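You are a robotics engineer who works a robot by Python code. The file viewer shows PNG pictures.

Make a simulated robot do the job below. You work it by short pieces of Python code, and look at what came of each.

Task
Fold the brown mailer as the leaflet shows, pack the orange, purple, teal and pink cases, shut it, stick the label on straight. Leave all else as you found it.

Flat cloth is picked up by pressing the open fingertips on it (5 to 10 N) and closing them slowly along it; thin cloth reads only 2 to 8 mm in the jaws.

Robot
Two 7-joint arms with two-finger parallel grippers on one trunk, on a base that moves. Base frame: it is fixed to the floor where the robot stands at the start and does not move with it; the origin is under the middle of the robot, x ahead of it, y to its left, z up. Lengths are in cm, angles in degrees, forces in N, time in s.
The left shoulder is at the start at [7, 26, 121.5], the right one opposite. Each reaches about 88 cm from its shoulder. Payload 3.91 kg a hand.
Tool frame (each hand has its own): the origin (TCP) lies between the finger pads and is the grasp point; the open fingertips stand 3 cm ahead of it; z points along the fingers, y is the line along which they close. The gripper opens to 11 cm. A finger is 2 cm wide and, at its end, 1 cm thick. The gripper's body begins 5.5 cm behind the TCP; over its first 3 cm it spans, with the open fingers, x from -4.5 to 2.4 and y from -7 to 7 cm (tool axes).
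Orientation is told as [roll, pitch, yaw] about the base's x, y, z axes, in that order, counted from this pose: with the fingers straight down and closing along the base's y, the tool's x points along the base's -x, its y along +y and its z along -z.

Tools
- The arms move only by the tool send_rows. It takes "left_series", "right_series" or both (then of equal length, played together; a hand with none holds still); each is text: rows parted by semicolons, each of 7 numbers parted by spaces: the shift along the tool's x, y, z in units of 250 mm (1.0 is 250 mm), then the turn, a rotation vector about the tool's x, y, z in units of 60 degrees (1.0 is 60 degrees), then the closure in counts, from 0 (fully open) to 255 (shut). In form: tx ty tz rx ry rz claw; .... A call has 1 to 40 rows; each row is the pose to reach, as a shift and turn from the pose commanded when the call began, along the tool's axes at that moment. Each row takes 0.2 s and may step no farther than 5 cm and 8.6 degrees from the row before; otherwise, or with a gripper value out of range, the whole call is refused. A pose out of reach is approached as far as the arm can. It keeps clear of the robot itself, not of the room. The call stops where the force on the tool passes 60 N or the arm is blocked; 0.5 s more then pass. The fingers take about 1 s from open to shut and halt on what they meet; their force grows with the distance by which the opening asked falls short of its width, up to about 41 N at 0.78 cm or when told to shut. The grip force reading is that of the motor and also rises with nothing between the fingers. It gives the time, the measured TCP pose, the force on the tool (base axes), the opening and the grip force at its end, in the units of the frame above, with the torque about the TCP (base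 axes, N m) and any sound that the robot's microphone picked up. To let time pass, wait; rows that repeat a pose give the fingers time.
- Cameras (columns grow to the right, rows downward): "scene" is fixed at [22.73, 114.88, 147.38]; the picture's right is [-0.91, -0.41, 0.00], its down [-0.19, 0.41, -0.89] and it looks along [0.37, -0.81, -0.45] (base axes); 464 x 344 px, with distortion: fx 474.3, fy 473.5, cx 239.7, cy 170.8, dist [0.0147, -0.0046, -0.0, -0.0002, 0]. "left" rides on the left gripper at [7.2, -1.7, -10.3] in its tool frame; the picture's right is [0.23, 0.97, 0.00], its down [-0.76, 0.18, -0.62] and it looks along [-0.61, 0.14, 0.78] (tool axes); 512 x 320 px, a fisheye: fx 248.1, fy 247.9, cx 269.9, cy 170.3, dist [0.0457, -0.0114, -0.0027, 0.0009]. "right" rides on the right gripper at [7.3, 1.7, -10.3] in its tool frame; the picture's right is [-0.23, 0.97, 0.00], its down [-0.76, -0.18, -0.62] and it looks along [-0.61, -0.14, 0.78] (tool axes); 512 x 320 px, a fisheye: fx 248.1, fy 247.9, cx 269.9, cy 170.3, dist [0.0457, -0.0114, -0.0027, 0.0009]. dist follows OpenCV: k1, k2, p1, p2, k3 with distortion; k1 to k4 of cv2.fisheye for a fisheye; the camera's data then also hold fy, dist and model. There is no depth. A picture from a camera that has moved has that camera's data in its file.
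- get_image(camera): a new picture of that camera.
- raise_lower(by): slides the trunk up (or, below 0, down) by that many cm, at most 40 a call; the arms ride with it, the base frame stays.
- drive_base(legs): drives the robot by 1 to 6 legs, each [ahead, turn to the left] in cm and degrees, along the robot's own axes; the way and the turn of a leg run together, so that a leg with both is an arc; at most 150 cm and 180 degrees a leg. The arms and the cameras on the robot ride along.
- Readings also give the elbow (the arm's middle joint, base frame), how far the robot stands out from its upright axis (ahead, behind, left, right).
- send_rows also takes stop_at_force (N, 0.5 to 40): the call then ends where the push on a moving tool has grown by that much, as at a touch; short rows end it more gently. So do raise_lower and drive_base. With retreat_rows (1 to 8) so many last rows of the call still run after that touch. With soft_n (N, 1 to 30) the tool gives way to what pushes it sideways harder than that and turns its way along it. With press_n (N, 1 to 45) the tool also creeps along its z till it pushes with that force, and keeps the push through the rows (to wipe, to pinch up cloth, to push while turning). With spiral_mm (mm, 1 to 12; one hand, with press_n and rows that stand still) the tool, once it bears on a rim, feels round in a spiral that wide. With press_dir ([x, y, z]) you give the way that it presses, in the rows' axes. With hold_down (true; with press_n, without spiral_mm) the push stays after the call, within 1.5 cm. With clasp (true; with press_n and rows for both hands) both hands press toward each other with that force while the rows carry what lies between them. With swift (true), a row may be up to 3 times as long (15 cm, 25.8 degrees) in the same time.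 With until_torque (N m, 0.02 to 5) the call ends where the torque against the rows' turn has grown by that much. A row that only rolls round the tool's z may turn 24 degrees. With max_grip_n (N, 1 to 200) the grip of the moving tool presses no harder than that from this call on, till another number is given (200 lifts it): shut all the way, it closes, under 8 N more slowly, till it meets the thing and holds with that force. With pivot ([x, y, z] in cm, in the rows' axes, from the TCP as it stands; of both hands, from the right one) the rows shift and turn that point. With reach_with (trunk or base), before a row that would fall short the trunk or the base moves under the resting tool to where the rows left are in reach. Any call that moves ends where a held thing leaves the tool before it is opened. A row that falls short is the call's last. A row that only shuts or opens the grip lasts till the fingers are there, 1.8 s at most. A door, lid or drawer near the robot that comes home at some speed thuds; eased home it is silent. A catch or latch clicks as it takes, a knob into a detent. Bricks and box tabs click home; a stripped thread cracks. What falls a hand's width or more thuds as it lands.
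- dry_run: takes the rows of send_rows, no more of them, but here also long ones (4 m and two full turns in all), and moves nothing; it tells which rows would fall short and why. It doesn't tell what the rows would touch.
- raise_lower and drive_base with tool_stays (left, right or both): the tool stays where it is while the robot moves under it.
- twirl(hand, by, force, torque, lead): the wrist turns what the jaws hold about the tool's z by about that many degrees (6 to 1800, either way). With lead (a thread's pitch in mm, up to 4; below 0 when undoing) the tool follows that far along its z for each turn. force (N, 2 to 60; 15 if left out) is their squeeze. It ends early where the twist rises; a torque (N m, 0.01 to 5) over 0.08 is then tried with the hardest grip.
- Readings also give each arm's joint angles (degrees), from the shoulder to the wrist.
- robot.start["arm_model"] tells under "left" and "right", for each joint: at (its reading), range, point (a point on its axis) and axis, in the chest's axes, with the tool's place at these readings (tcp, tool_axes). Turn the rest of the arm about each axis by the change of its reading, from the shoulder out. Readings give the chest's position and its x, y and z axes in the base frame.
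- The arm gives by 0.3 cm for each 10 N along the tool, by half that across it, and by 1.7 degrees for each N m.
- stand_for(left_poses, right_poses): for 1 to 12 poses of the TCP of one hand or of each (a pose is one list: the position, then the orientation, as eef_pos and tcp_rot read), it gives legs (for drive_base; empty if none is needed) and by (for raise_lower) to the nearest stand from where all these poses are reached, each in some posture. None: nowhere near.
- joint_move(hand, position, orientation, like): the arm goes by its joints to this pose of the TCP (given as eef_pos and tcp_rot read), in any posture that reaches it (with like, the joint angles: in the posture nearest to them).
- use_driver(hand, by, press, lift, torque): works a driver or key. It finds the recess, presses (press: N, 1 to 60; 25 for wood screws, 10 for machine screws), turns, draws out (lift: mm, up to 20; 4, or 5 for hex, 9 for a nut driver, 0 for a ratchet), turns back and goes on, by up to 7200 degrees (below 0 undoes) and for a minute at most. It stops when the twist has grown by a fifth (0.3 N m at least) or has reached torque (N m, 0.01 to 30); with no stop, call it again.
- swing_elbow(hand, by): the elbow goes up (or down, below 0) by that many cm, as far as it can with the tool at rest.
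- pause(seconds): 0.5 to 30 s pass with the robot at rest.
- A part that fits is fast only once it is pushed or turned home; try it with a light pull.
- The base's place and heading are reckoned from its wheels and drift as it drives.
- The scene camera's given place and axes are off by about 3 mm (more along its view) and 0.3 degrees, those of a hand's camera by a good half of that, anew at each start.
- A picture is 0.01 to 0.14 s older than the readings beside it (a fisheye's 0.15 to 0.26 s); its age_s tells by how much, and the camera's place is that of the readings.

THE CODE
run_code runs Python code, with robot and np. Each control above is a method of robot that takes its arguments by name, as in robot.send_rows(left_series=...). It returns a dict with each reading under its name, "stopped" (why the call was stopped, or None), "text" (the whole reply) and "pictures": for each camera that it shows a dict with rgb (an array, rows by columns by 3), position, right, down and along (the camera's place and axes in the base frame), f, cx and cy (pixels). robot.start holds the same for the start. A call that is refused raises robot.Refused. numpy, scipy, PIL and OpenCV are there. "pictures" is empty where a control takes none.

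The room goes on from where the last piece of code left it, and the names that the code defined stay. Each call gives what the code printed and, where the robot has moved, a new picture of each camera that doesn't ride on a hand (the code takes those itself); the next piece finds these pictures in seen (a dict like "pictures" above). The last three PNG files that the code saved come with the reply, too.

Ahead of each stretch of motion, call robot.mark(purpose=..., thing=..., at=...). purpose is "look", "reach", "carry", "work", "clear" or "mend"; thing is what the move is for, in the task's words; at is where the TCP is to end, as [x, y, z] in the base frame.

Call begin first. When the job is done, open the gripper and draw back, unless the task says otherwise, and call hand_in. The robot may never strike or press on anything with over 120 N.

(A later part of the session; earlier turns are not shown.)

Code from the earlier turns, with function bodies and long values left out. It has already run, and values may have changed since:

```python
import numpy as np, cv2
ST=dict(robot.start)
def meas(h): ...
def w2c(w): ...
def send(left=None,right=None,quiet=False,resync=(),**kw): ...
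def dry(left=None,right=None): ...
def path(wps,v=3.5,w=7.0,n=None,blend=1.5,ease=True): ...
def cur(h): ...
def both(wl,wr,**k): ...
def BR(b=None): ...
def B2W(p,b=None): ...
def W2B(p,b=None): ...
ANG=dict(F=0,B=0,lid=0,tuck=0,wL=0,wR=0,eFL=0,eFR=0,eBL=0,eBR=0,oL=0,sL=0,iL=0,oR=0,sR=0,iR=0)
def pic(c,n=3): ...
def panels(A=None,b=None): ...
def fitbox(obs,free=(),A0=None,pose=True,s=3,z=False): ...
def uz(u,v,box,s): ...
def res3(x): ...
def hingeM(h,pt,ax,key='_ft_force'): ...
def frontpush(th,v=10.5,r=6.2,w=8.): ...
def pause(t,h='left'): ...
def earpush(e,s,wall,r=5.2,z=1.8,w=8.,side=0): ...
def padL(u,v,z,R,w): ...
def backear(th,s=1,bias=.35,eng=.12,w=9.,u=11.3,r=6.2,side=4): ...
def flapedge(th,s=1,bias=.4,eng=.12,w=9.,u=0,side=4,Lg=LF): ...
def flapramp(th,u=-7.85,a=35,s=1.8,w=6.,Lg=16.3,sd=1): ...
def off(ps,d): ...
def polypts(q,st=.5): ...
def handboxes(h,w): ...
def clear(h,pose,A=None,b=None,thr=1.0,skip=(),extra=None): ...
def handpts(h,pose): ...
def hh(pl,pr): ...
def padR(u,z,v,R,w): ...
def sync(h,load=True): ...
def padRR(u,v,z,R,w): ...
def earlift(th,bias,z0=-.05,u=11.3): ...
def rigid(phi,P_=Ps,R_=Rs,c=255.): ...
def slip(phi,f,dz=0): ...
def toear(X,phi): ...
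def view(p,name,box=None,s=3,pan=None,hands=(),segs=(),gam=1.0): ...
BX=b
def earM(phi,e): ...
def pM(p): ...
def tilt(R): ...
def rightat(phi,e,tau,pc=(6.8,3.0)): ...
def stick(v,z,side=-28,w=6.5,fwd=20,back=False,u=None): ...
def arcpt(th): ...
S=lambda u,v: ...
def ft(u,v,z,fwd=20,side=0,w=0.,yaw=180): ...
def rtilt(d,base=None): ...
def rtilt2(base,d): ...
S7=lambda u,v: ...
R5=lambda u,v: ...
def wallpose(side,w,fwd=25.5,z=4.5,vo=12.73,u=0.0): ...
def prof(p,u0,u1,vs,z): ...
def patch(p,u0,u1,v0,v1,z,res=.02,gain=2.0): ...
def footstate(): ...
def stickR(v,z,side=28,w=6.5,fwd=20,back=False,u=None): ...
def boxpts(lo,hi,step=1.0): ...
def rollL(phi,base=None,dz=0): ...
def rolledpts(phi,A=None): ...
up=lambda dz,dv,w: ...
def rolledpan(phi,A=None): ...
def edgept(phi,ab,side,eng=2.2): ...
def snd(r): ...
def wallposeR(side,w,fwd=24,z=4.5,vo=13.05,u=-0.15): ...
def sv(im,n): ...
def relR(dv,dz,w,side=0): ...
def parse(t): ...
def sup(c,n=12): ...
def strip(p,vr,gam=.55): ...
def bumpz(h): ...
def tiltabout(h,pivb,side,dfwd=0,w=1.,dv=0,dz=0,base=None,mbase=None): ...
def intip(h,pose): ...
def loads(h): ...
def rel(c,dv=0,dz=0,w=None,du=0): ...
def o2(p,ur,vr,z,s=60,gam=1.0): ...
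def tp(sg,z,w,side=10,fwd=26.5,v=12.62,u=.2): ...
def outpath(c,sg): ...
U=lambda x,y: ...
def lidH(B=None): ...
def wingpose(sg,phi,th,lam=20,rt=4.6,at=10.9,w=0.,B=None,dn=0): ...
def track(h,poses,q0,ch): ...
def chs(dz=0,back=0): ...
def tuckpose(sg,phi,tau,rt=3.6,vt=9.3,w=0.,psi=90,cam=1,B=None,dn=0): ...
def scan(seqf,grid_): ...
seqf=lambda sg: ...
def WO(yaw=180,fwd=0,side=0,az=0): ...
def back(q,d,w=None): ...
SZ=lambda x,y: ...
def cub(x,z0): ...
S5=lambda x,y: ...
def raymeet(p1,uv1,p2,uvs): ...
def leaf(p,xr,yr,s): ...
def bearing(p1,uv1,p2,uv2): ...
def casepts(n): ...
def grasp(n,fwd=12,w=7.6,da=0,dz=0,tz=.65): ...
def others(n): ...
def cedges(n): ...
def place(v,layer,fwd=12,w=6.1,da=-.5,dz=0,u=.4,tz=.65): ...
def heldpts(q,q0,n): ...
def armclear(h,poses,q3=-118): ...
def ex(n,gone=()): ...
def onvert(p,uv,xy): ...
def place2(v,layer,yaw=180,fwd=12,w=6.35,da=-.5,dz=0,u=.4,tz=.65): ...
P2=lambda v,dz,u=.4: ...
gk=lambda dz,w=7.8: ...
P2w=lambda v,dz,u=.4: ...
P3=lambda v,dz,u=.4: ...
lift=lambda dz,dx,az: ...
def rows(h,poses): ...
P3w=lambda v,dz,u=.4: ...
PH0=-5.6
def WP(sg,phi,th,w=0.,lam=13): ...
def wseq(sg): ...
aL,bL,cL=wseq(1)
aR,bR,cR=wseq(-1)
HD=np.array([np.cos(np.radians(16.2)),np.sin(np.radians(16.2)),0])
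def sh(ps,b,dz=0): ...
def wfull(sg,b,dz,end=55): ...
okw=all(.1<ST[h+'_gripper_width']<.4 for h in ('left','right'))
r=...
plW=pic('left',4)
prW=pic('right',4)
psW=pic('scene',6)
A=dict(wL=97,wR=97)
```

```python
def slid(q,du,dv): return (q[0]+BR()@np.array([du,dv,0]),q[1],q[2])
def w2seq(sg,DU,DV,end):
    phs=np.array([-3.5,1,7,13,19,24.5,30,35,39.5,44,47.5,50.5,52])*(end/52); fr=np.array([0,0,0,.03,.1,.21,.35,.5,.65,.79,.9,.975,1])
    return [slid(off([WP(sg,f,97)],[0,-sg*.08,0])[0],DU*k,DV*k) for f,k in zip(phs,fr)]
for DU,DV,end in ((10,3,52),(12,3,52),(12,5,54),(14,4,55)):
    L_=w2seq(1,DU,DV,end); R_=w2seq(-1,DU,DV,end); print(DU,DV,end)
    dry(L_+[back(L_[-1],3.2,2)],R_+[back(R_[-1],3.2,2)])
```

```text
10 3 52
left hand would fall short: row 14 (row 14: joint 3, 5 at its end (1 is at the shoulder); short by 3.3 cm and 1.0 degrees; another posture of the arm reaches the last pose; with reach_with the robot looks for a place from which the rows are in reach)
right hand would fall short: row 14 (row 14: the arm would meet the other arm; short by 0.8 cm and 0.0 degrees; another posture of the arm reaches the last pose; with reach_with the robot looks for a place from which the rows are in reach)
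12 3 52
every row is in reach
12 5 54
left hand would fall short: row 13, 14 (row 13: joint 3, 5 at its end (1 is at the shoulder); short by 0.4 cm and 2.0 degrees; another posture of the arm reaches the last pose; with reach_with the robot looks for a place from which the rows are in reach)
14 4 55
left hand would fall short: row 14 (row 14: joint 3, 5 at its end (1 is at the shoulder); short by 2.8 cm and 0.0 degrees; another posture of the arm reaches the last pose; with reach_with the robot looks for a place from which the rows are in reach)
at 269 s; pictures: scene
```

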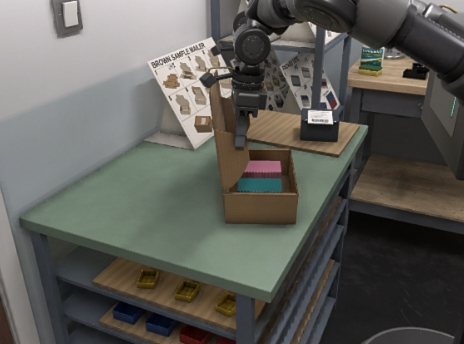

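```python
L_=w2seq(1,12,3,52); R_=w2seq(-1,12,3,52)
robot.mark(purpose='work',thing='lid of the brown mailer',at=R_[-1][0].round(1).tolist())
r=send(L_[:6],R_[:6],quiet=True); snd(r)
def fr_():
    for h in ('left','right'): print(h,(W2B(meas(h)[0])-W2B(cur(h)[0])).round(2),(np.array(ST[h+'_ft_force'])@BR()).round(1),(np.array(ST[h+'_torque'])@BR()).round(2),ST[h+'_gripper_width'])
fr_()
good=all(np.linalg.norm(ST[h+'_ft_force'])<12 for h in ('left','right')) and not r['stopped']; print(good)
if good:
    r=send(L_[6:],R_[6:]); snd(r); fr_()
    BX['c']=B2W([12,3,0]); A=dict(wL=97,wR=97,lid=56)
else:
    A=dict(wL=97,wR=97,lid=28.5)
plW=pic('left',4); prW=pic('right',4); psW=pic('scene',6)
view(plW,'a.png',s=2,pan=panels(A)); view(prW,'b.png',s=2,pan=panels(A)); view(psW,'c.png',(140,60,340,235),6,pan=panels(A));
```

```text
SOUND: []
left [-0.09 -0.02  0.04] [ 0.6 -1.2 -3.7] [ 0.21  0.09 -0.12] 0.17
right [0.24 0.11 0.19] [-0.7  0.8  3.1] [0.08 0.28 0.19] 0.17
True
t 272.4 stopped: None
left pos [62.37, 31.17, 98.54] rot [11.0, 63.6, -142.9] F [0.0, -2.3, 0.0] T [0.19, -0.07, -0.1] w 0.17 g 41.3 q [110.3, -10.4, -143.8, 117.4, -82.5, -50.5, 66.9]
right pos [70.73, 10.65, 98.52] rot [-12.3, 64.2, -172.5] F [-0.9, 3.6, -0.1] T [-0.32, 0.22, 0.13] w 0.17 g 41.5 q [103.5, 3.6, -126.5, 111.2, -68.4, -63.0, 23.9]
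SOUND: []
left [ 0.08 -0.08  0.19] [-0.9 -2.1  0. ] [ 0.15 -0.14 -0.1 ] 0.17
right [-0.14  0.04  0.17] [ 0.6  3.7 -0.1] [-0.21  0.33  0.13] 0.17
at 272 s; pictures: scene, a.png, b.png, c.png
```

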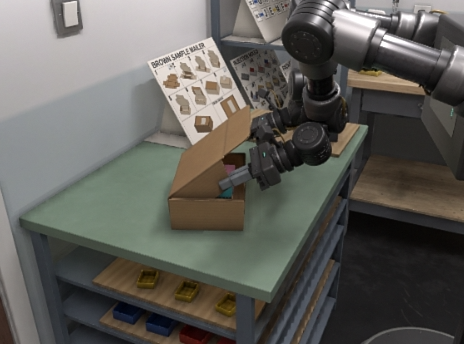

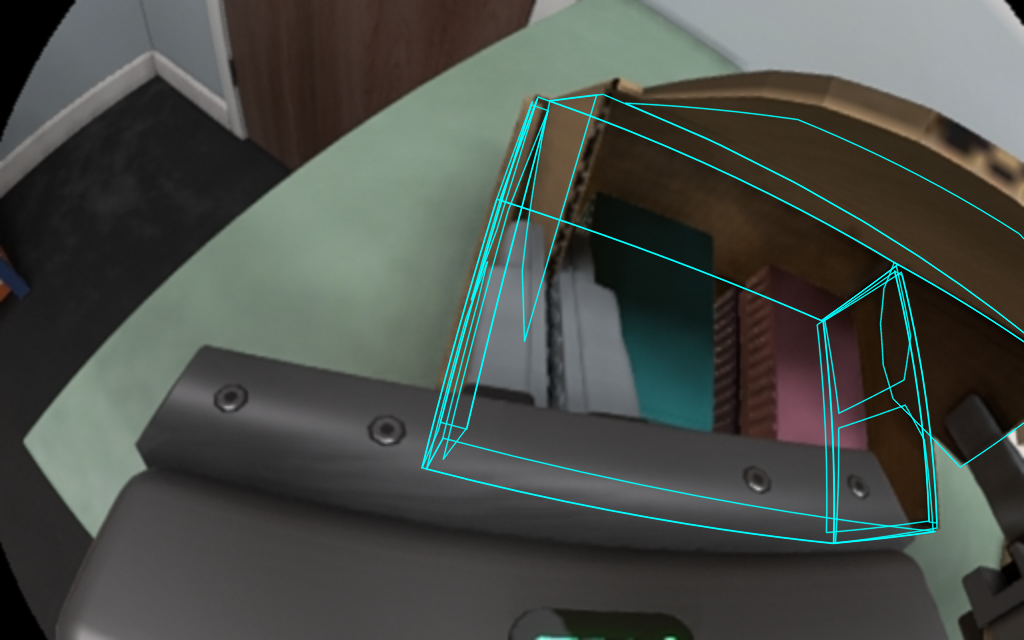

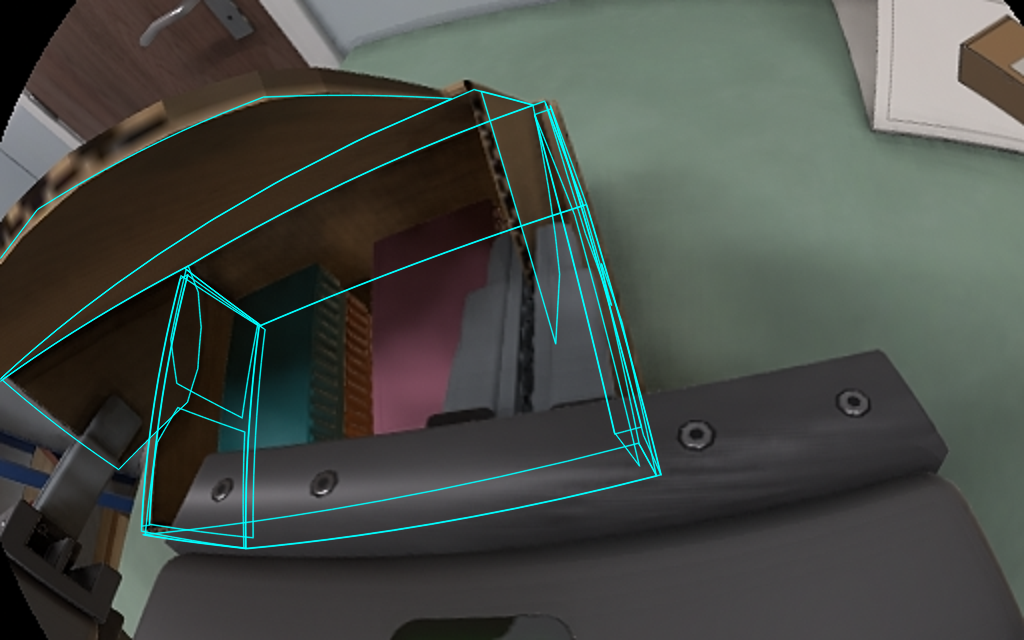

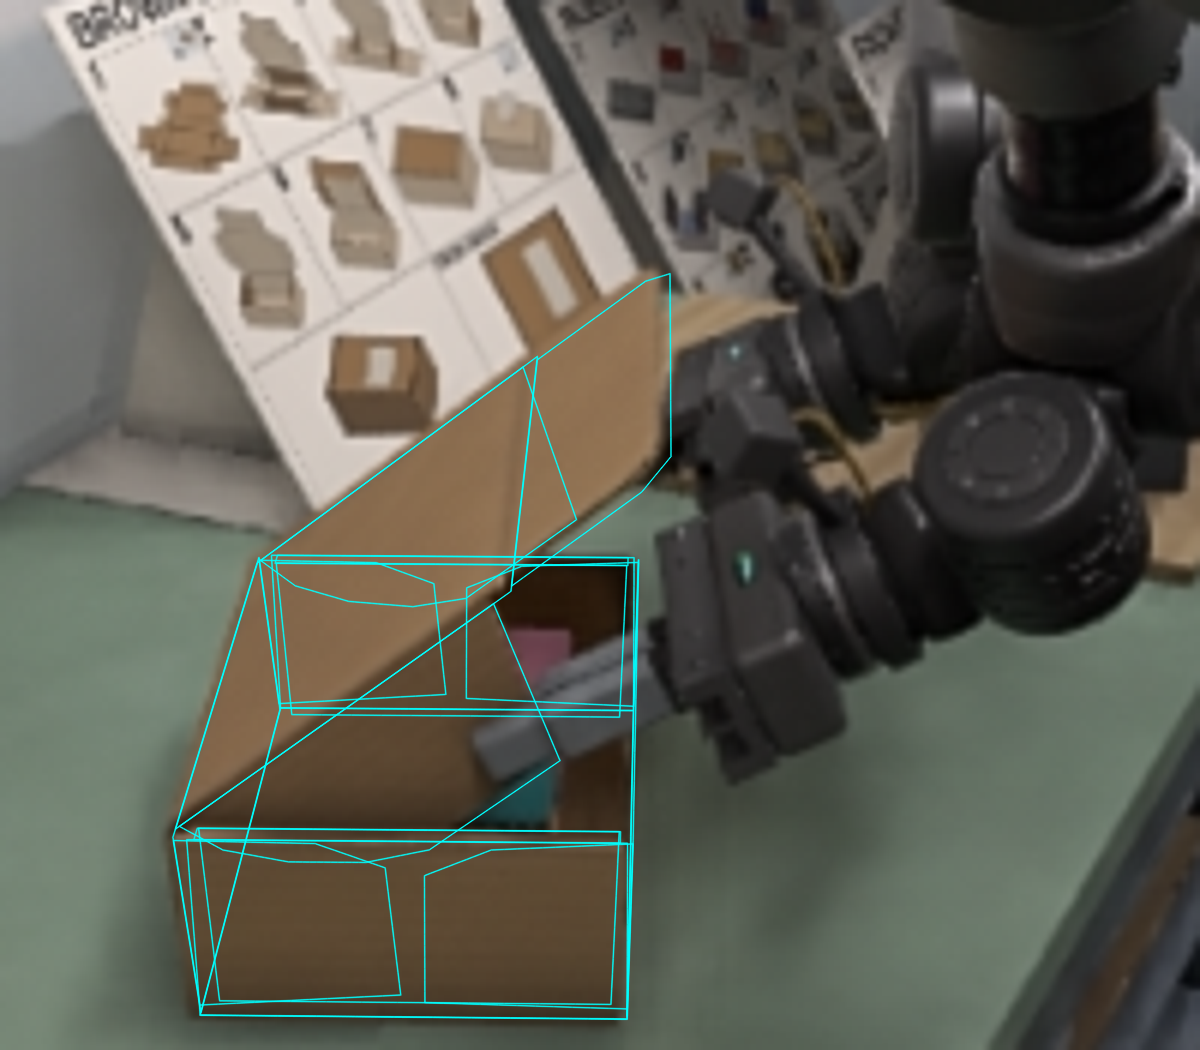

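```python
cl=cur('left'); cr=cur('right')
r=send([(cl[0],cl[1],w2c(w)) for w in (.9,1.9)],[(cr[0],cr[1],w2c(w)) for w in (.9,1.9)],quiet=True); snd(r); fr_()
psW=pic('scene',6); plW=pic('left',3); A=dict(wL=90,wR=90,lid=56)
view(plW,'a.png',s=2,pan=panels(A)); view(psW,'c.png',(140,60,340,235),6,pan=panels(A));
```

```text
SOUND: []
left [ 0.05  0.02 -0.04] [-0.2  0.3  0.6] [ 0.01 -0.   -0.02] 1.89
right [-0.1   0.    0.14] [-0.3 -0.5 -0.2] [ 0.01 -0.03  0.02] 1.85
at 274 s; pictures: scene, a.png, c.png
```

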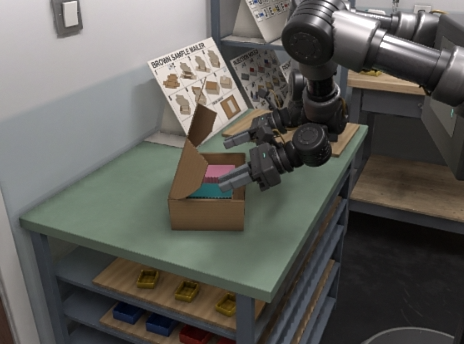

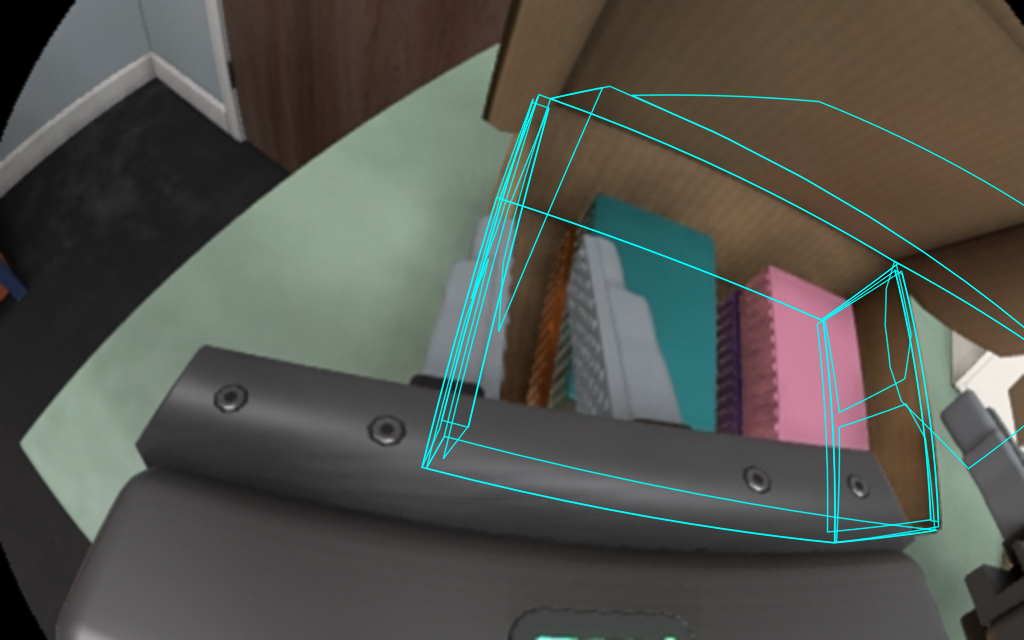

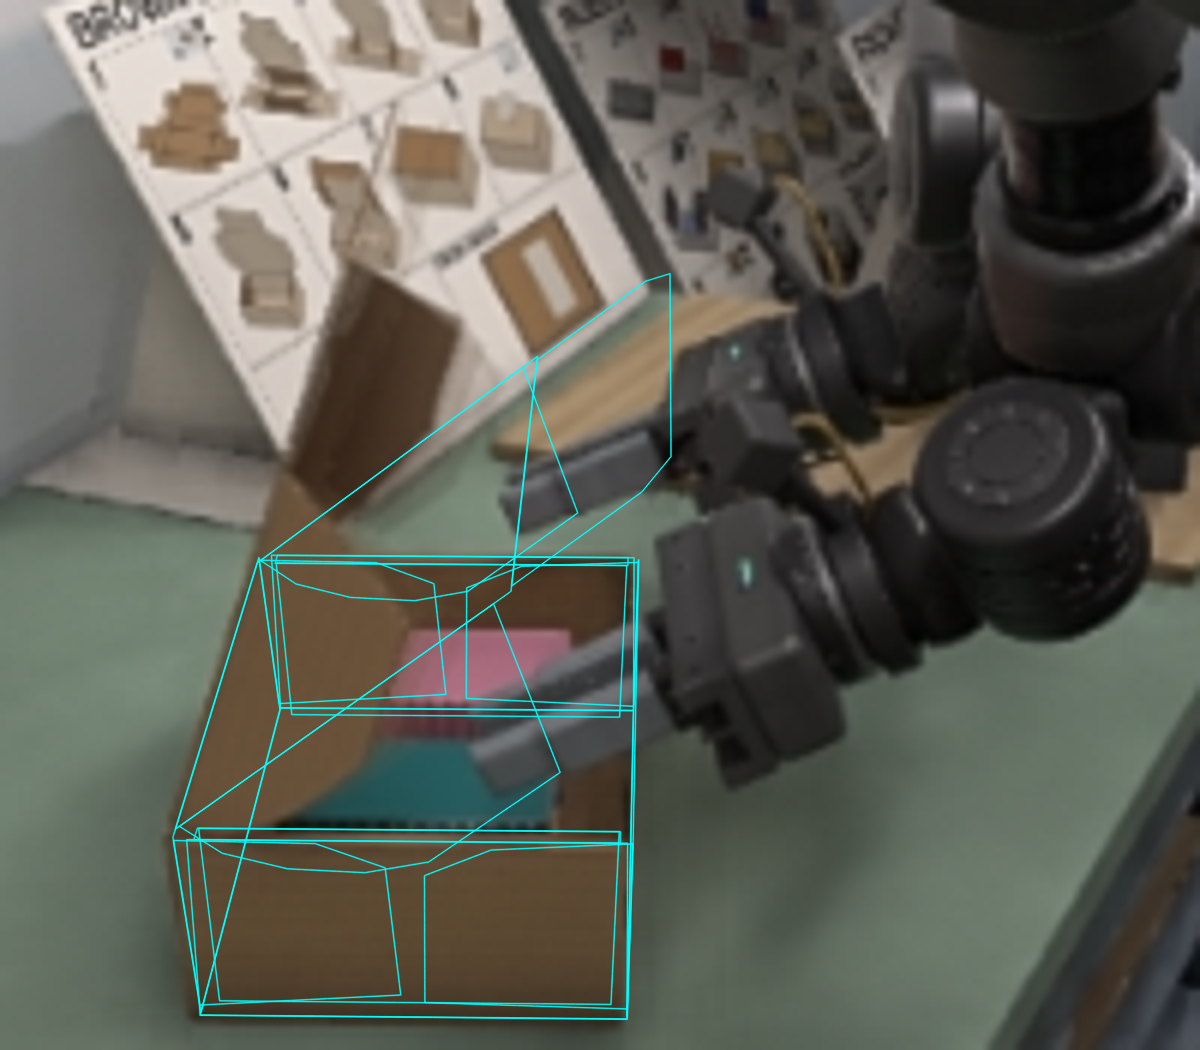

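```python
psW=pic('scene',10); plW=pic('left',4); prW=pic('right',4)
view(psW,'a.png',(160,70,260,235),8,gam=.8); view(plW,'b.png',s=3); view(prW,'c.png',s=3)
```

```text
at 274 s; pictures: a.png, b.png, c.png
```

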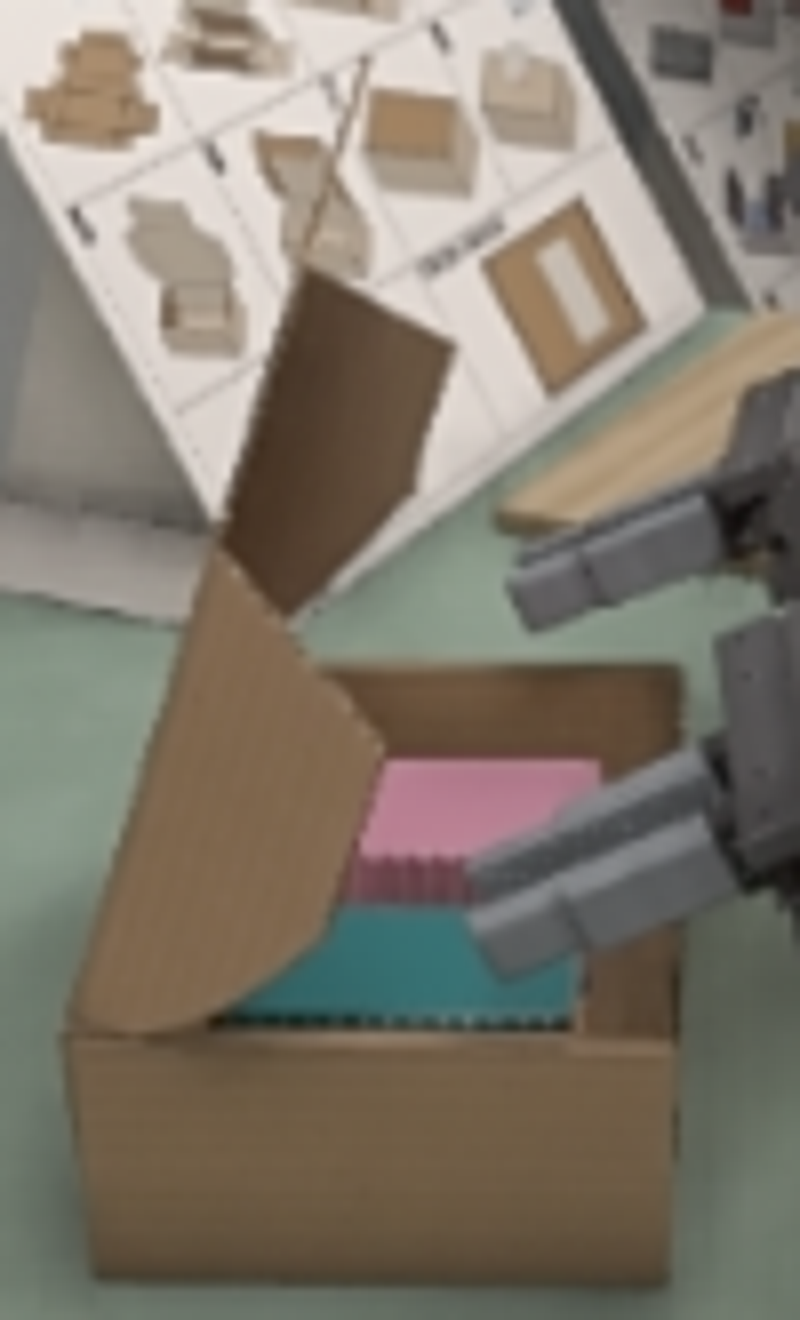

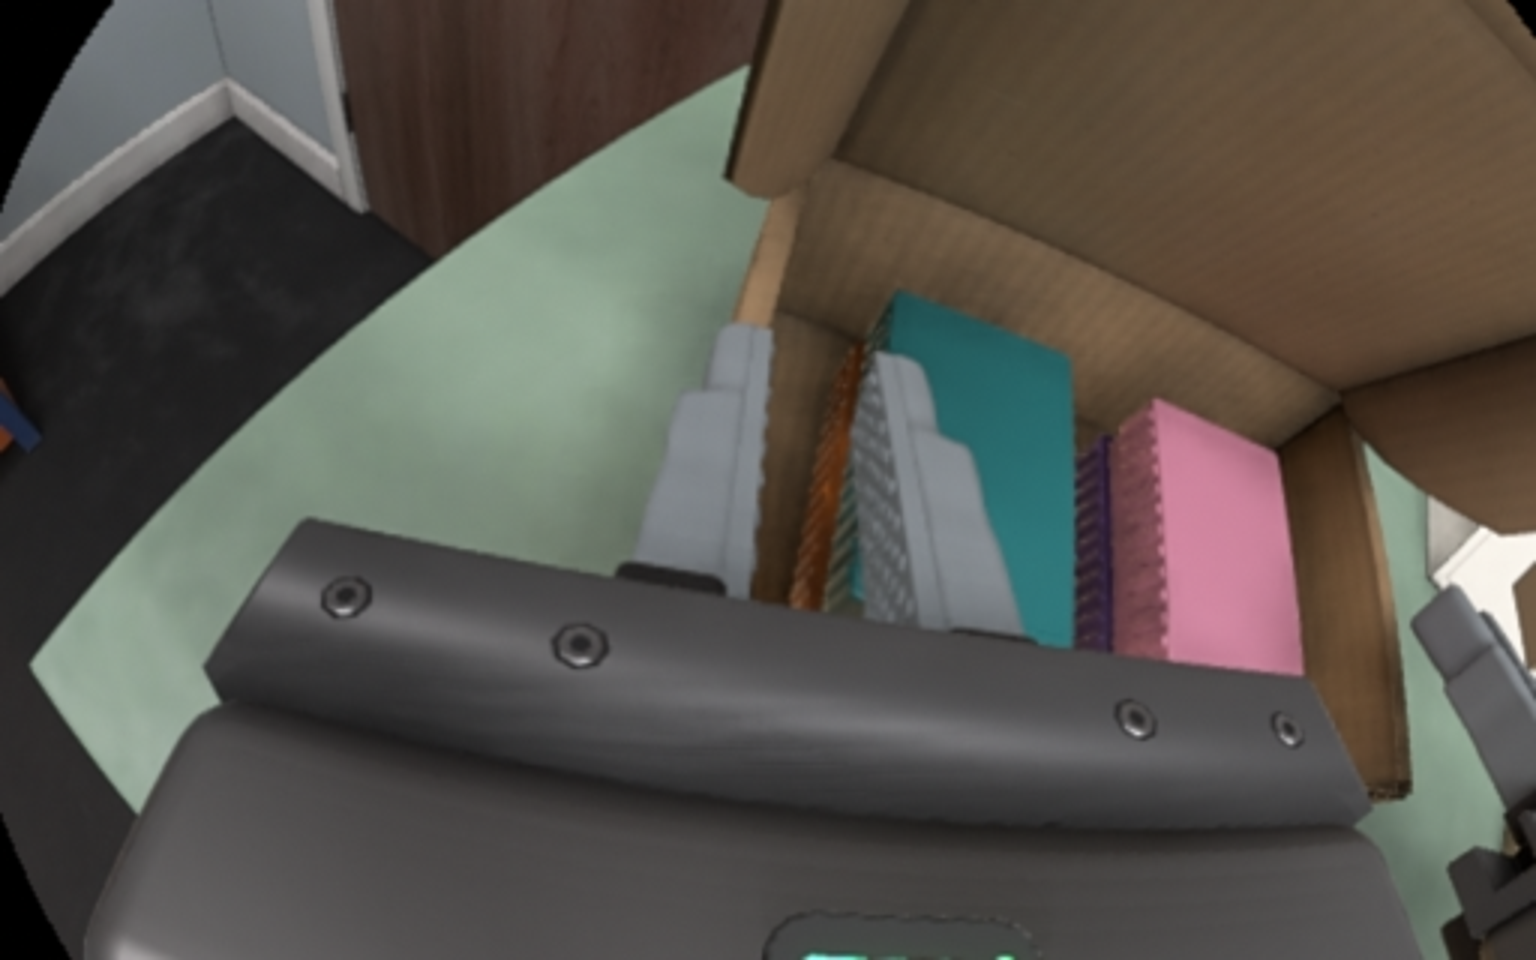

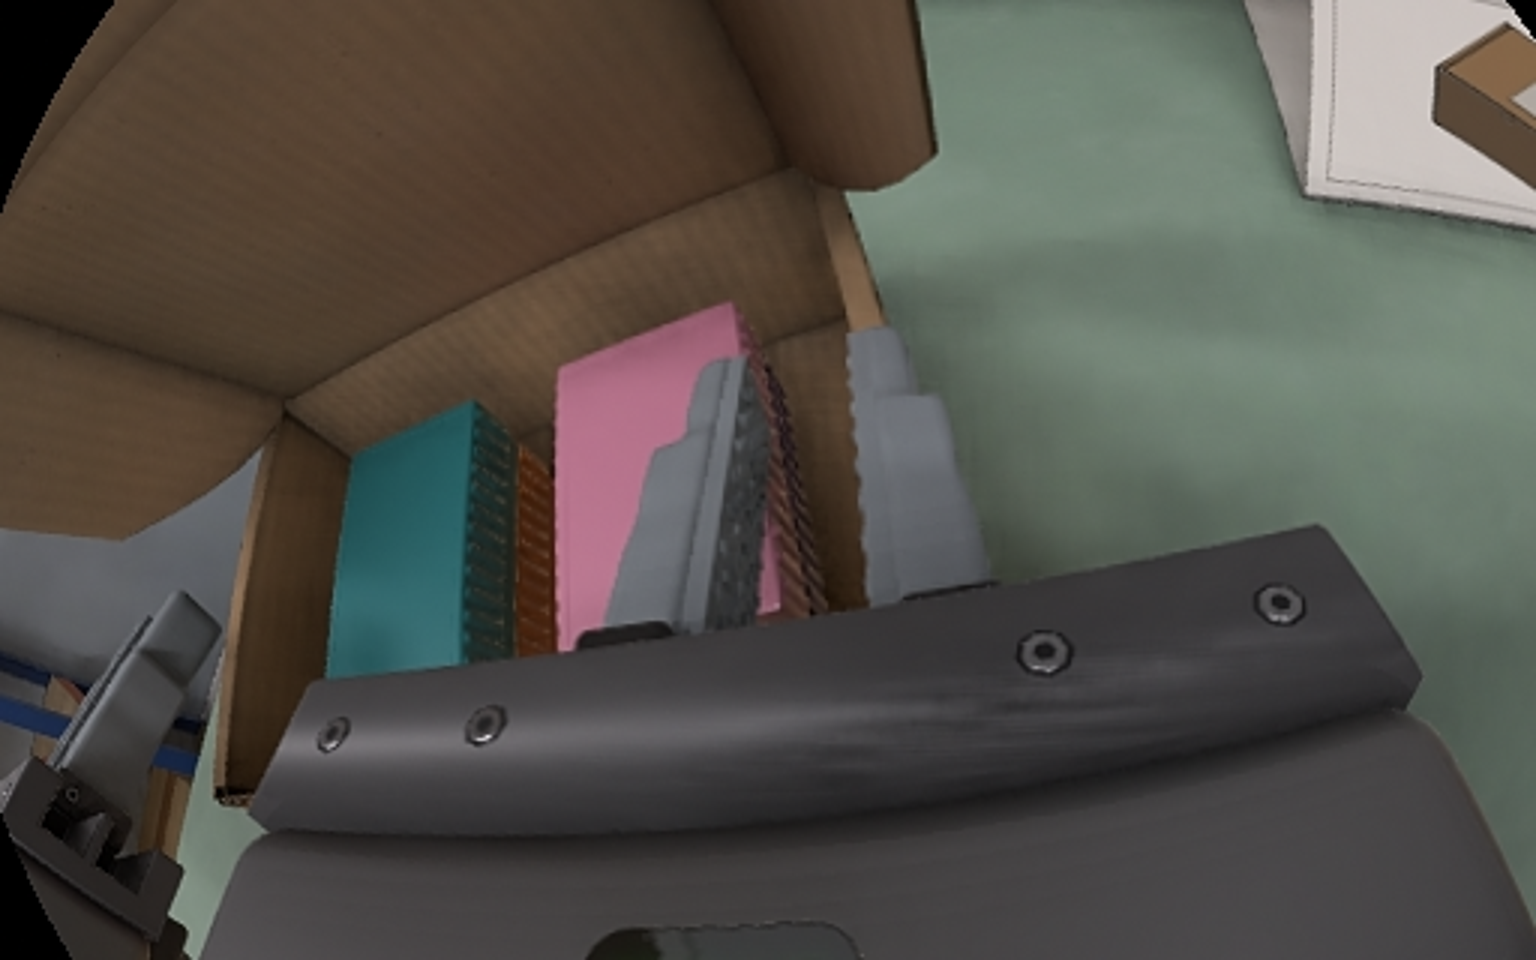

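```python
S8=lambda x,y: np.array(uz(x,y,(160,70),8))
obs=[(psW,'wR:5',S8(456,347)),(psW,'wR:4',S8(412,492)),(psW,'wR:6',S8(305,262)),(psW,'wL:5',S8(385,750)),(psW,'wL:4',S8(322,940)),(psW,'wL:6',S8(218,548)),(psW,'tuck:4',S8(367,57)),
 (plW,'wL:4',U(725,178)),(prW,'wR:4',U(937,152)),(prW,'wL:4',U(122,540)),(prW,'lid:1',U(285,402)),(plW,'lid:0',U(1340,395)),(plW,'lid:1',U(835,158)),(prW,'lid:0',U(790,168)),(plW,'sR:0',U(1405,785)),(prW,'sL:0',U(217,790))]
b,A=fitbox(obs,('lid','wL','wR','B'),dict(lid=20,wL=65,wR=65))
view(psW,'a.png',(160,70,260,235),8,panels(A,b),gam=.8); view(plW,'b.png',s=3,pan=panels(A,b)); view(prW,'c.png',s=3,pan=panels(A,b));
```

```text
shift [-0.03  0.    0.  ] dyaw -0.28 {'lid': np.float64(21.2), 'wL': np.float64(69.5), 'wR': np.float64(59.7), 'B': np.float64(86.2)} res [ 1.6 -0.9  0.6  2.  -0.1 -0.9  3.4 -2.5  3.3 -1.1 -1.1 -0.5 -0.2 -2.7 -0.7 -2.   1.1  0.6  1.8  0.5 -0.3 -0.5 -0.2 -0.8 -2.9 -3.4  2.7 -2.3  0.6 -0.2 -1.4
  0.5]
at 274 s; pictures: a.png, b.png, c.png
```

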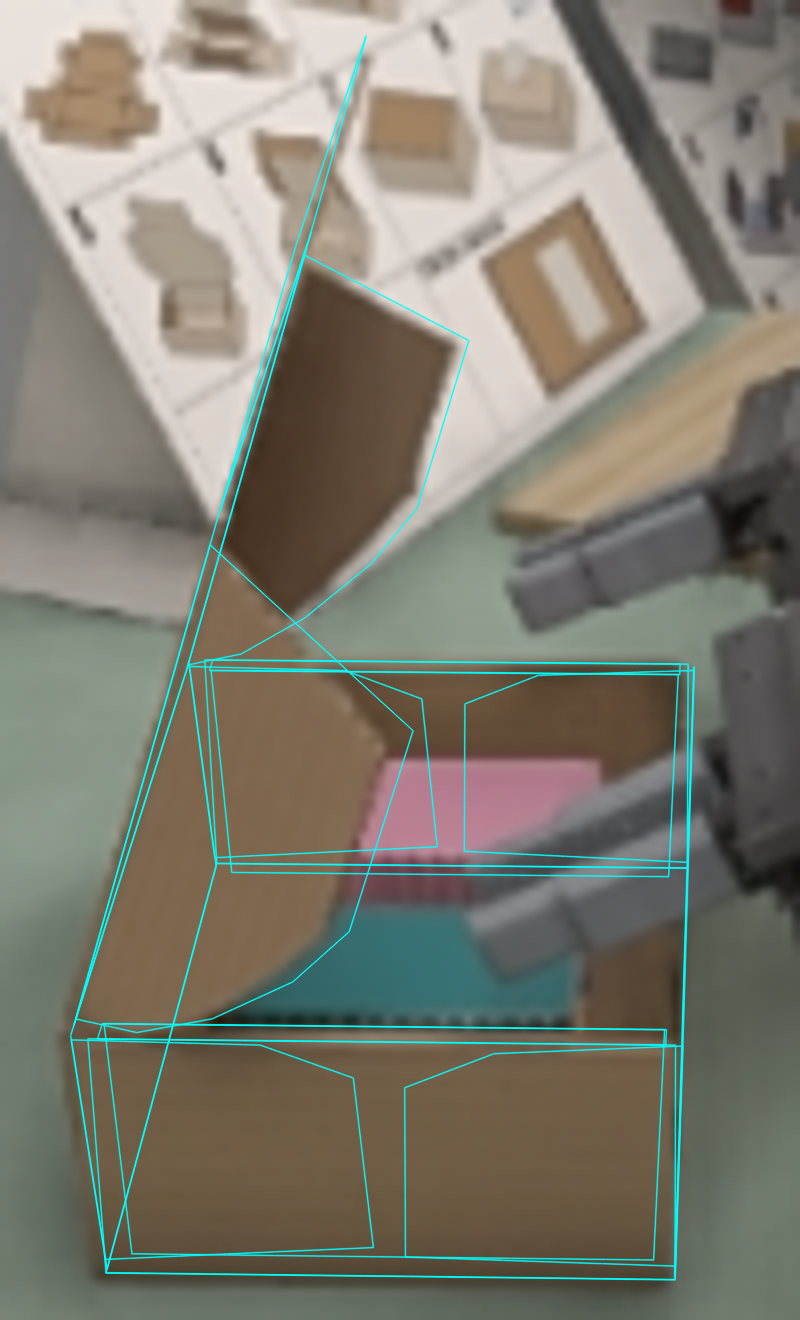

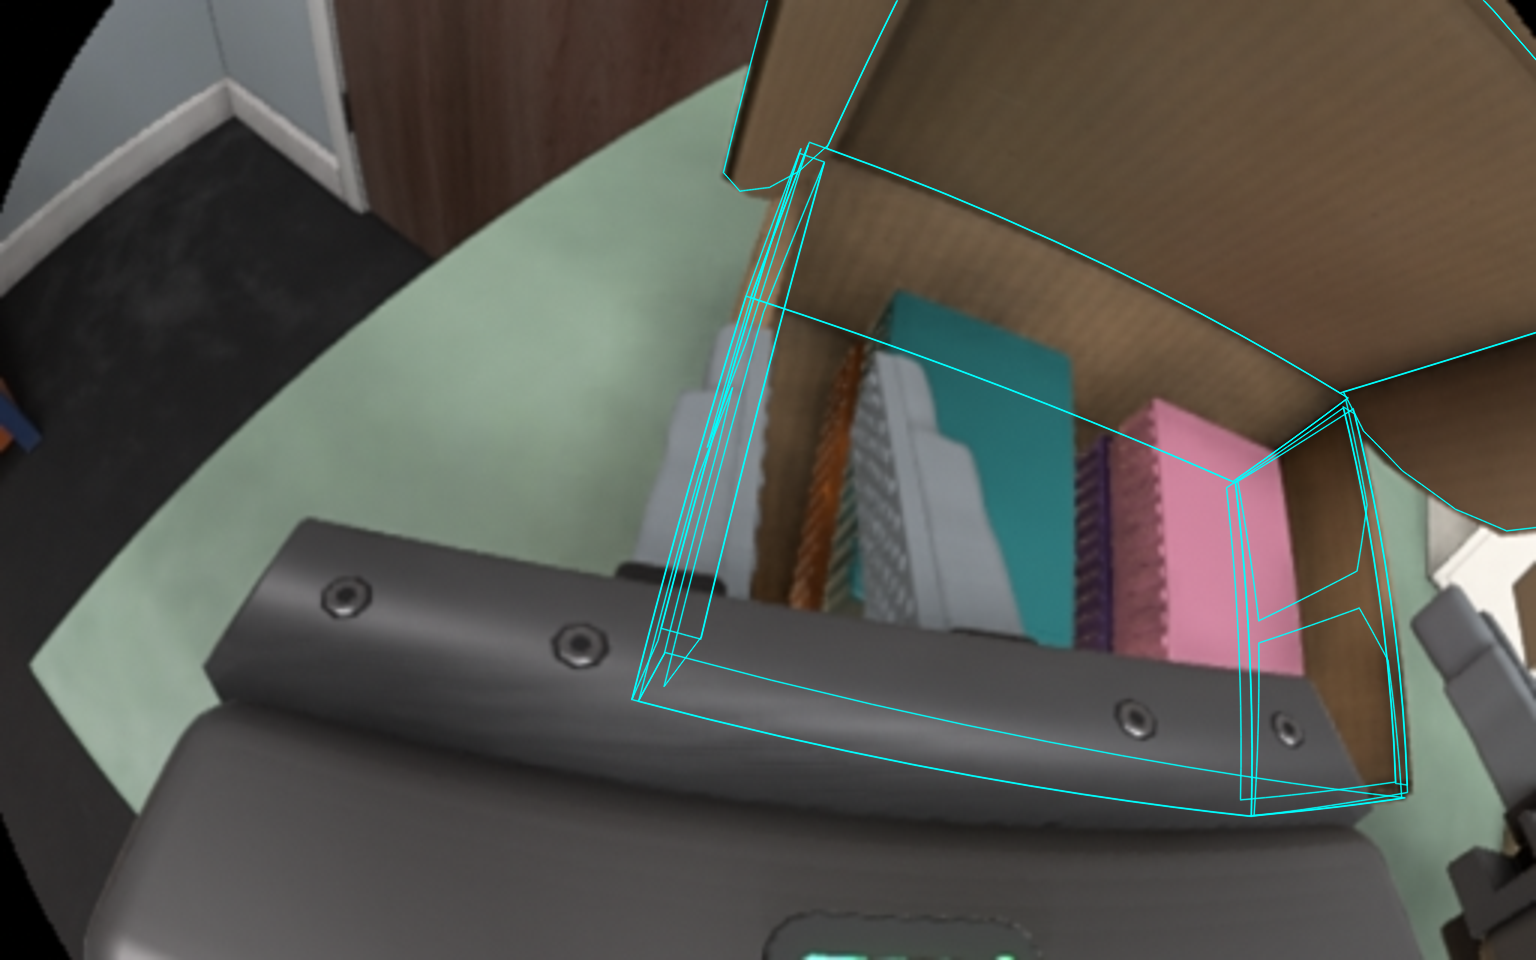

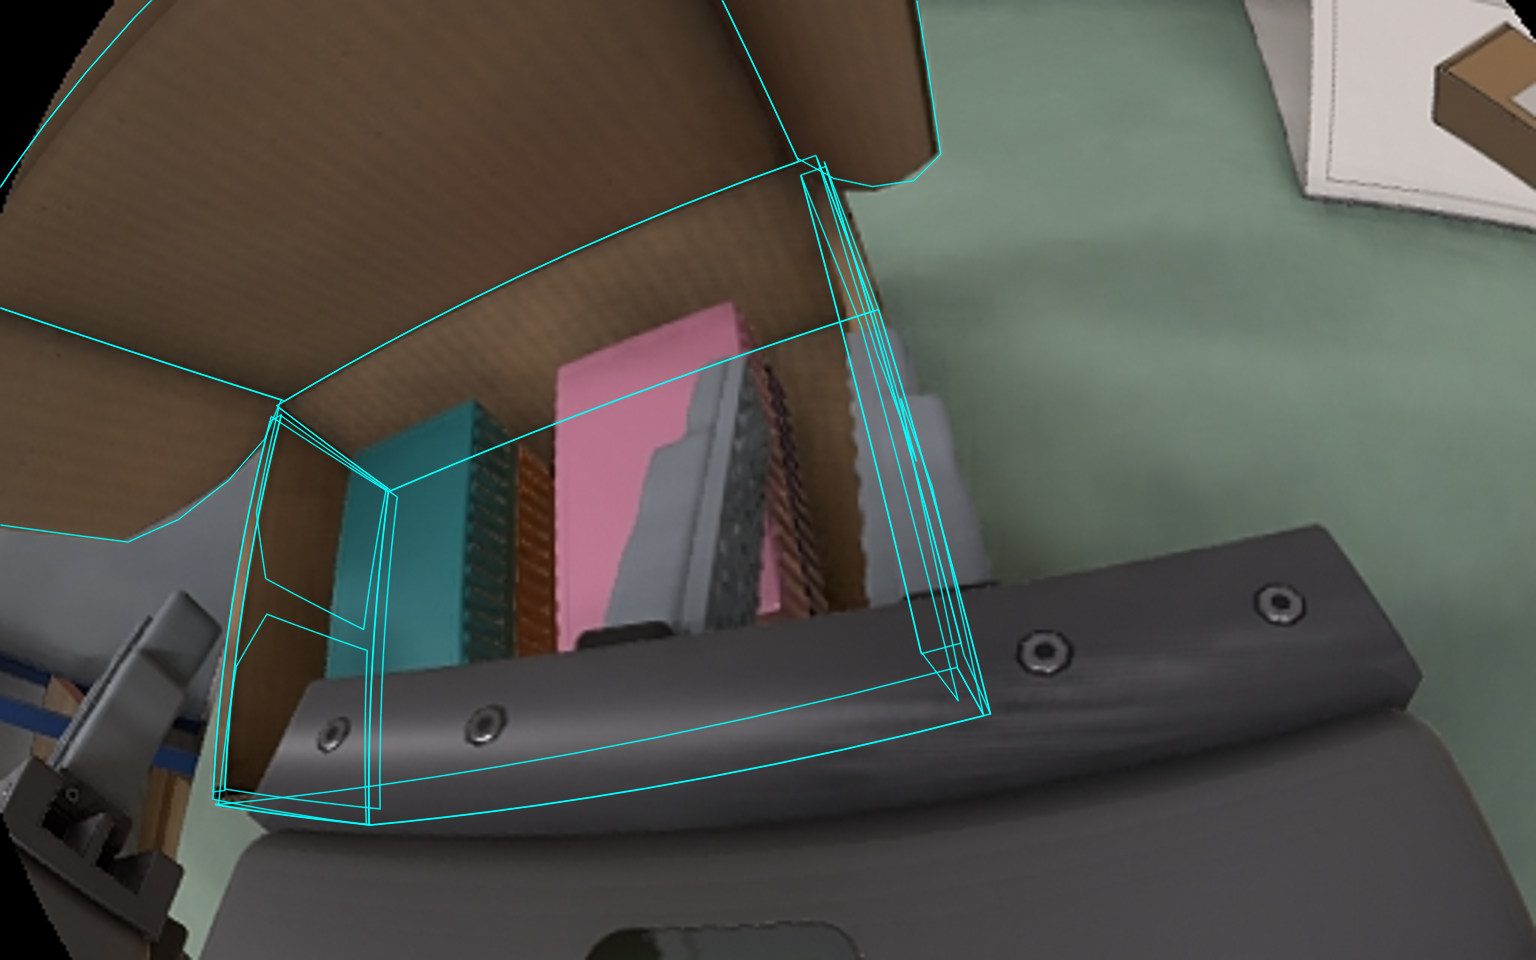

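```python
BX.update(c=b['c'],yaw=b['yaw']); ANG.update(B=86.2,lid=21.2,wL=66,wR=58); PH1=17.4
def WQ(sg,phi,th,w=0.,lam=13,rt=4.6,at=10.9): return off([wingpose(sg,phi,th,lam,rt,at,w)],[0,-sg*.12,0])[0]
def reach1(sg,th):
    c=cur('left' if sg>0 else 'right')
    wp=[c,wingpose(sg,31,82,22,7.6,11.8,3.5),WQ(sg,21,th+4,3.5,20,7.6,12.0),WQ(sg,PH1,th,3.5,15,5.6,11.5),WQ(sg,PH1,th,3.5)]
    return wp
aL,aR=both(reach1(1,66),reach1(-1,58),v=2.6,w=6.5,blend=.8)
for a,b_ in zip(aL,aR): print(W2B(a[0]).round(1),clear('left',a,thr=1.2),clear('right',b_,thr=1.2))
def fold2(sg,th): return [WQ(sg,f,t) for f,t in zip((15.5,13,11,10.5,12,16,22,28,34,40,45,48.5,50),np.r_[th+(97-th)*np.array([.08,.25,.45,.65,.84,.96]),[97]*7])]
bL=fold2(1,66); bR=fold2(-1,58)
dry(aL+bL,aR+bR)
```

```text
[-5.6 11.4 12.5] [] []
[-5.8 12.  13.6] [] []
[-6.  12.6 14.6] [] []
[-6.  13.1 15.7] [] []
[-5.4 13.7 16.6] [] []
[-4.7 14.2 17.6] ['tip-/wL:1.0'] ['tip+/wR:0.9']
[-3.8 14.6 18.5] ['tip-/wL:0.8'] ['tip+/wR:0.7']
[-2.1 14.4 19.1] [] ['tip+/wR:1.1']
[-0.7 14.1 19.3] [] []
[ 0.  13.9 19.2] [] []
every row is in reach
at 274 s; pictures: scene
```

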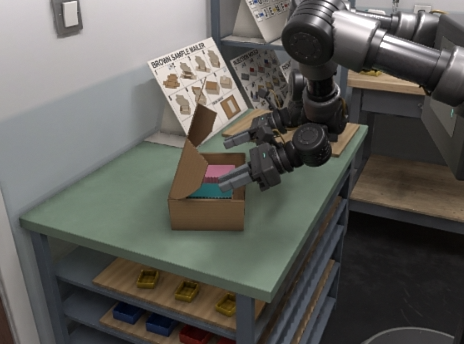

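```python
def reach1(sg,th):
    c=cur('left' if sg>0 else 'right')
    return [c,wingpose(sg,31,80,22,7.8,11.8,4.4),WQ(sg,21,th+2,4.4,20,7.9,12.0),WQ(sg,PH1,th,3.8,15,5.6,11.5),WQ(sg,PH1,th,3.0)]
aL,aR=both(reach1(1,66),reach1(-1,58),v=2.6,w=6.5,blend=.8)
print([ (clear('left',a,thr=1.0),clear('right',b_,thr=1.0)) for a,b_ in zip(aL,aR)])
robot.mark(purpose='mend',thing='lid wings of the brown mailer',at=aR[-1][0].round(1).tolist())
r=send(aL,aR,quiet=True); snd(r); fr_()
psW=pic('scene',4); plW=pic('left',3); prW=pic('right',3)
view(plW,'a.png',s=2,pan=panels()); view(prW,'b.png',s=2,pan=panels());
```

```text
[([], []), ([], []), ([], []), ([], []), ([], []), ([], []), ([], []), ([], []), ([], []), ([], []), ([], [])]
SOUND: []
left [0.13 0.17 0.02] [-0.3  1.2 -0.2] [-0.01  0.04 -0.02] 3.06
right [ 0.39 -0.05  0.17] [-0.2 -0.5 -0.3] [ 0.01 -0.   -0.02] 2.97
at 277 s; pictures: scene, a.png, b.png
```

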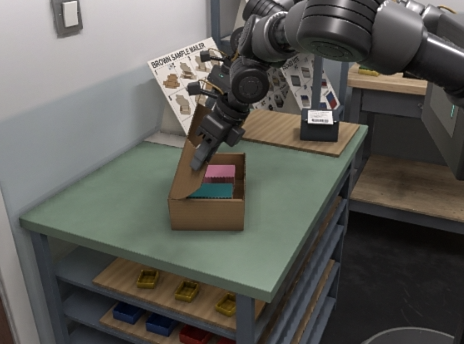

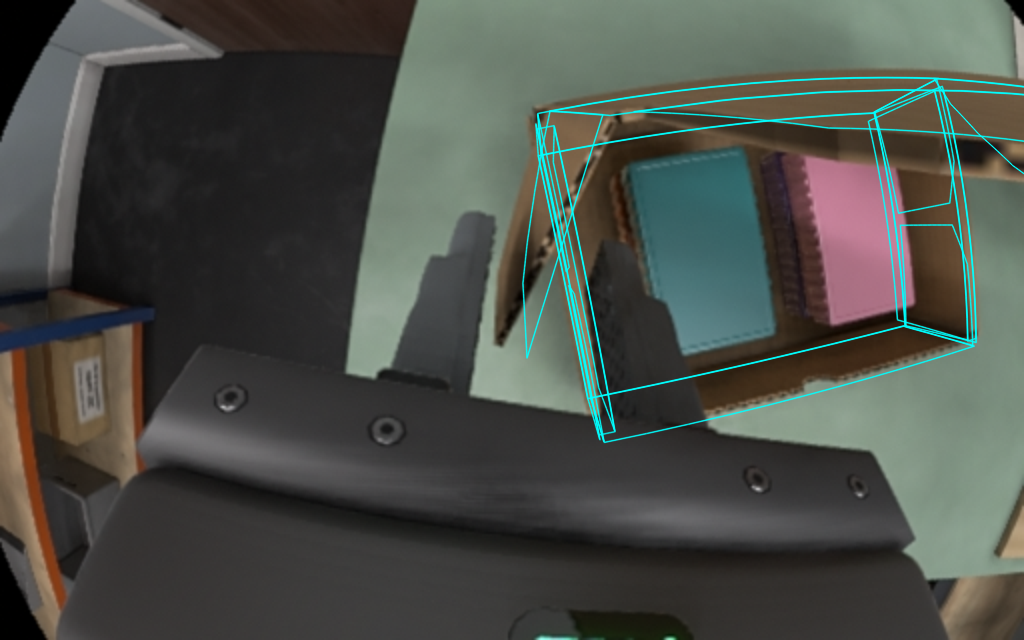

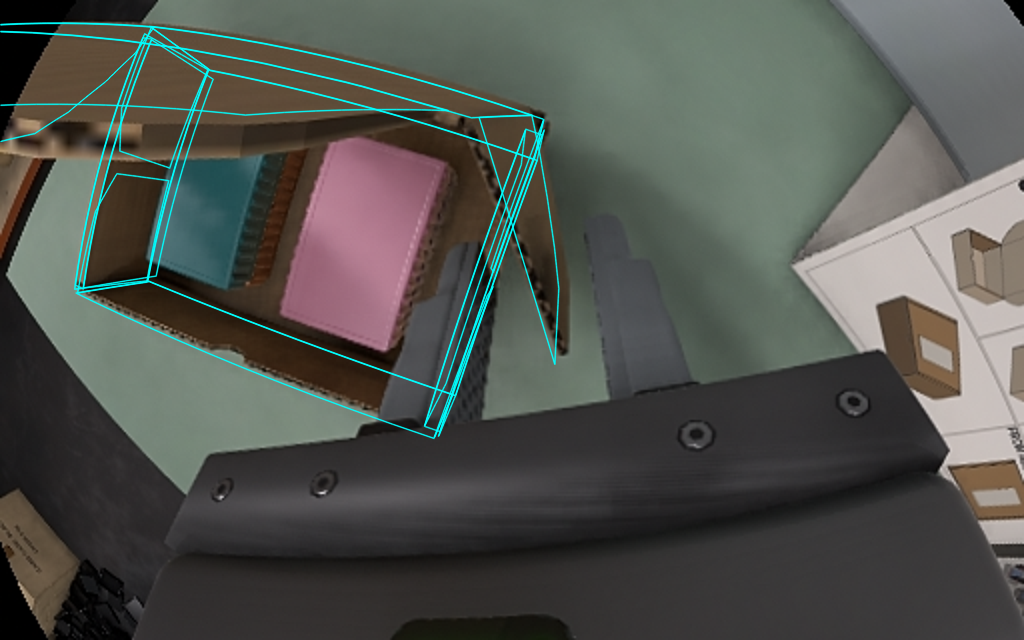

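```python
def WQ(sg,phi,th,w=0.,lam=13,rt=4.6,at=10.9): return off([wingpose(sg,phi,th,lam,rt,at,w)],[0,-sg*.28,0])[0]
def fold2(sg,th): return [WQ(sg,f,t) for f,t in zip((15.5,13,11,10.5,12,16,22,28,34,40,45,48.5,50),np.r_[th+(96-th)*np.array([.08,.25,.45,.65,.84,.96]),[96]*7])]
cL=[WQ(1,PH1,65,1.3),WQ(1,PH1-.5,66),WQ(1,PH1-.5,66)]; cR=[WQ(-1,PH1,58,1.3),WQ(-1,PH1-.5,59),WQ(-1,PH1-.5,59)]
bL=fold2(1,66); bR=fold2(-1,59)
d=dry(cL+bL,cR+bR)
robot.mark(purpose='work',thing='lid of the brown mailer',at=bR[-1][0].round(1).tolist())
r=send(cL,cR,quiet=True); fr_()
okw=all(.1<ST[h+'_gripper_width']<.4 for h in ('left','right')); print('pinched',okw)
if okw and 'every row' in d['text']:
    r=send(bL,bR); snd(r); fr_()
ANG.update(lid=53.8,wL=96,wR=96)
psW=pic('scene',6); plW=pic('left',3); prW=pic('right',3)
view(plW,'a.png',s=2,pan=panels()); view(prW,'b.png',s=2,pan=panels()); view(psW,'c.png',(160,90,280,235),8,pan=panels());
```

```text
every row is in reach
left [0.01 0.07 0.05] [ 0.4 -1.8 -0.4] [ 0.18 -0.01 -0.03] 0.2
right [0.22 0.02 0.16] [0.8 0.5 0.2] [-0.13  0.02  0.  ] 0.22
pinched True
t 280.5 stopped: None
left pos [62.5, 31.37, 98.95] rot [10.6, 61.7, -144.0] F [-1.1, 5.2, 3.1] T [-0.09, 0.01, 0.13] w 0.2 g 41.3 q [110.6, -6.0, -140.1, 117.4, -80.6, -50.7, 59.5]
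right pos [71.14, 10.89, 98.96] rot [-10.3, 62.6, -170.7] F [2.9, -4.1, -1.1] T [0.01, 0.12, -0.25] w 0.22 g 40.8 q [104.8, 3.6, -126.6, 110.7, -66.4, -59.9, 21.6]
SOUND: []
left [-0.02  0.12  0.1 ] [1.  5.2 3.1] [-0.08  0.04  0.13] 0.2
right [ 0.15 -0.02  0.11] [ 1.1 -4.9 -1.1] [ 0.06  0.11 -0.25] 0.22
at 280 s; pictures: scene, a.png, b.png, c.png
```

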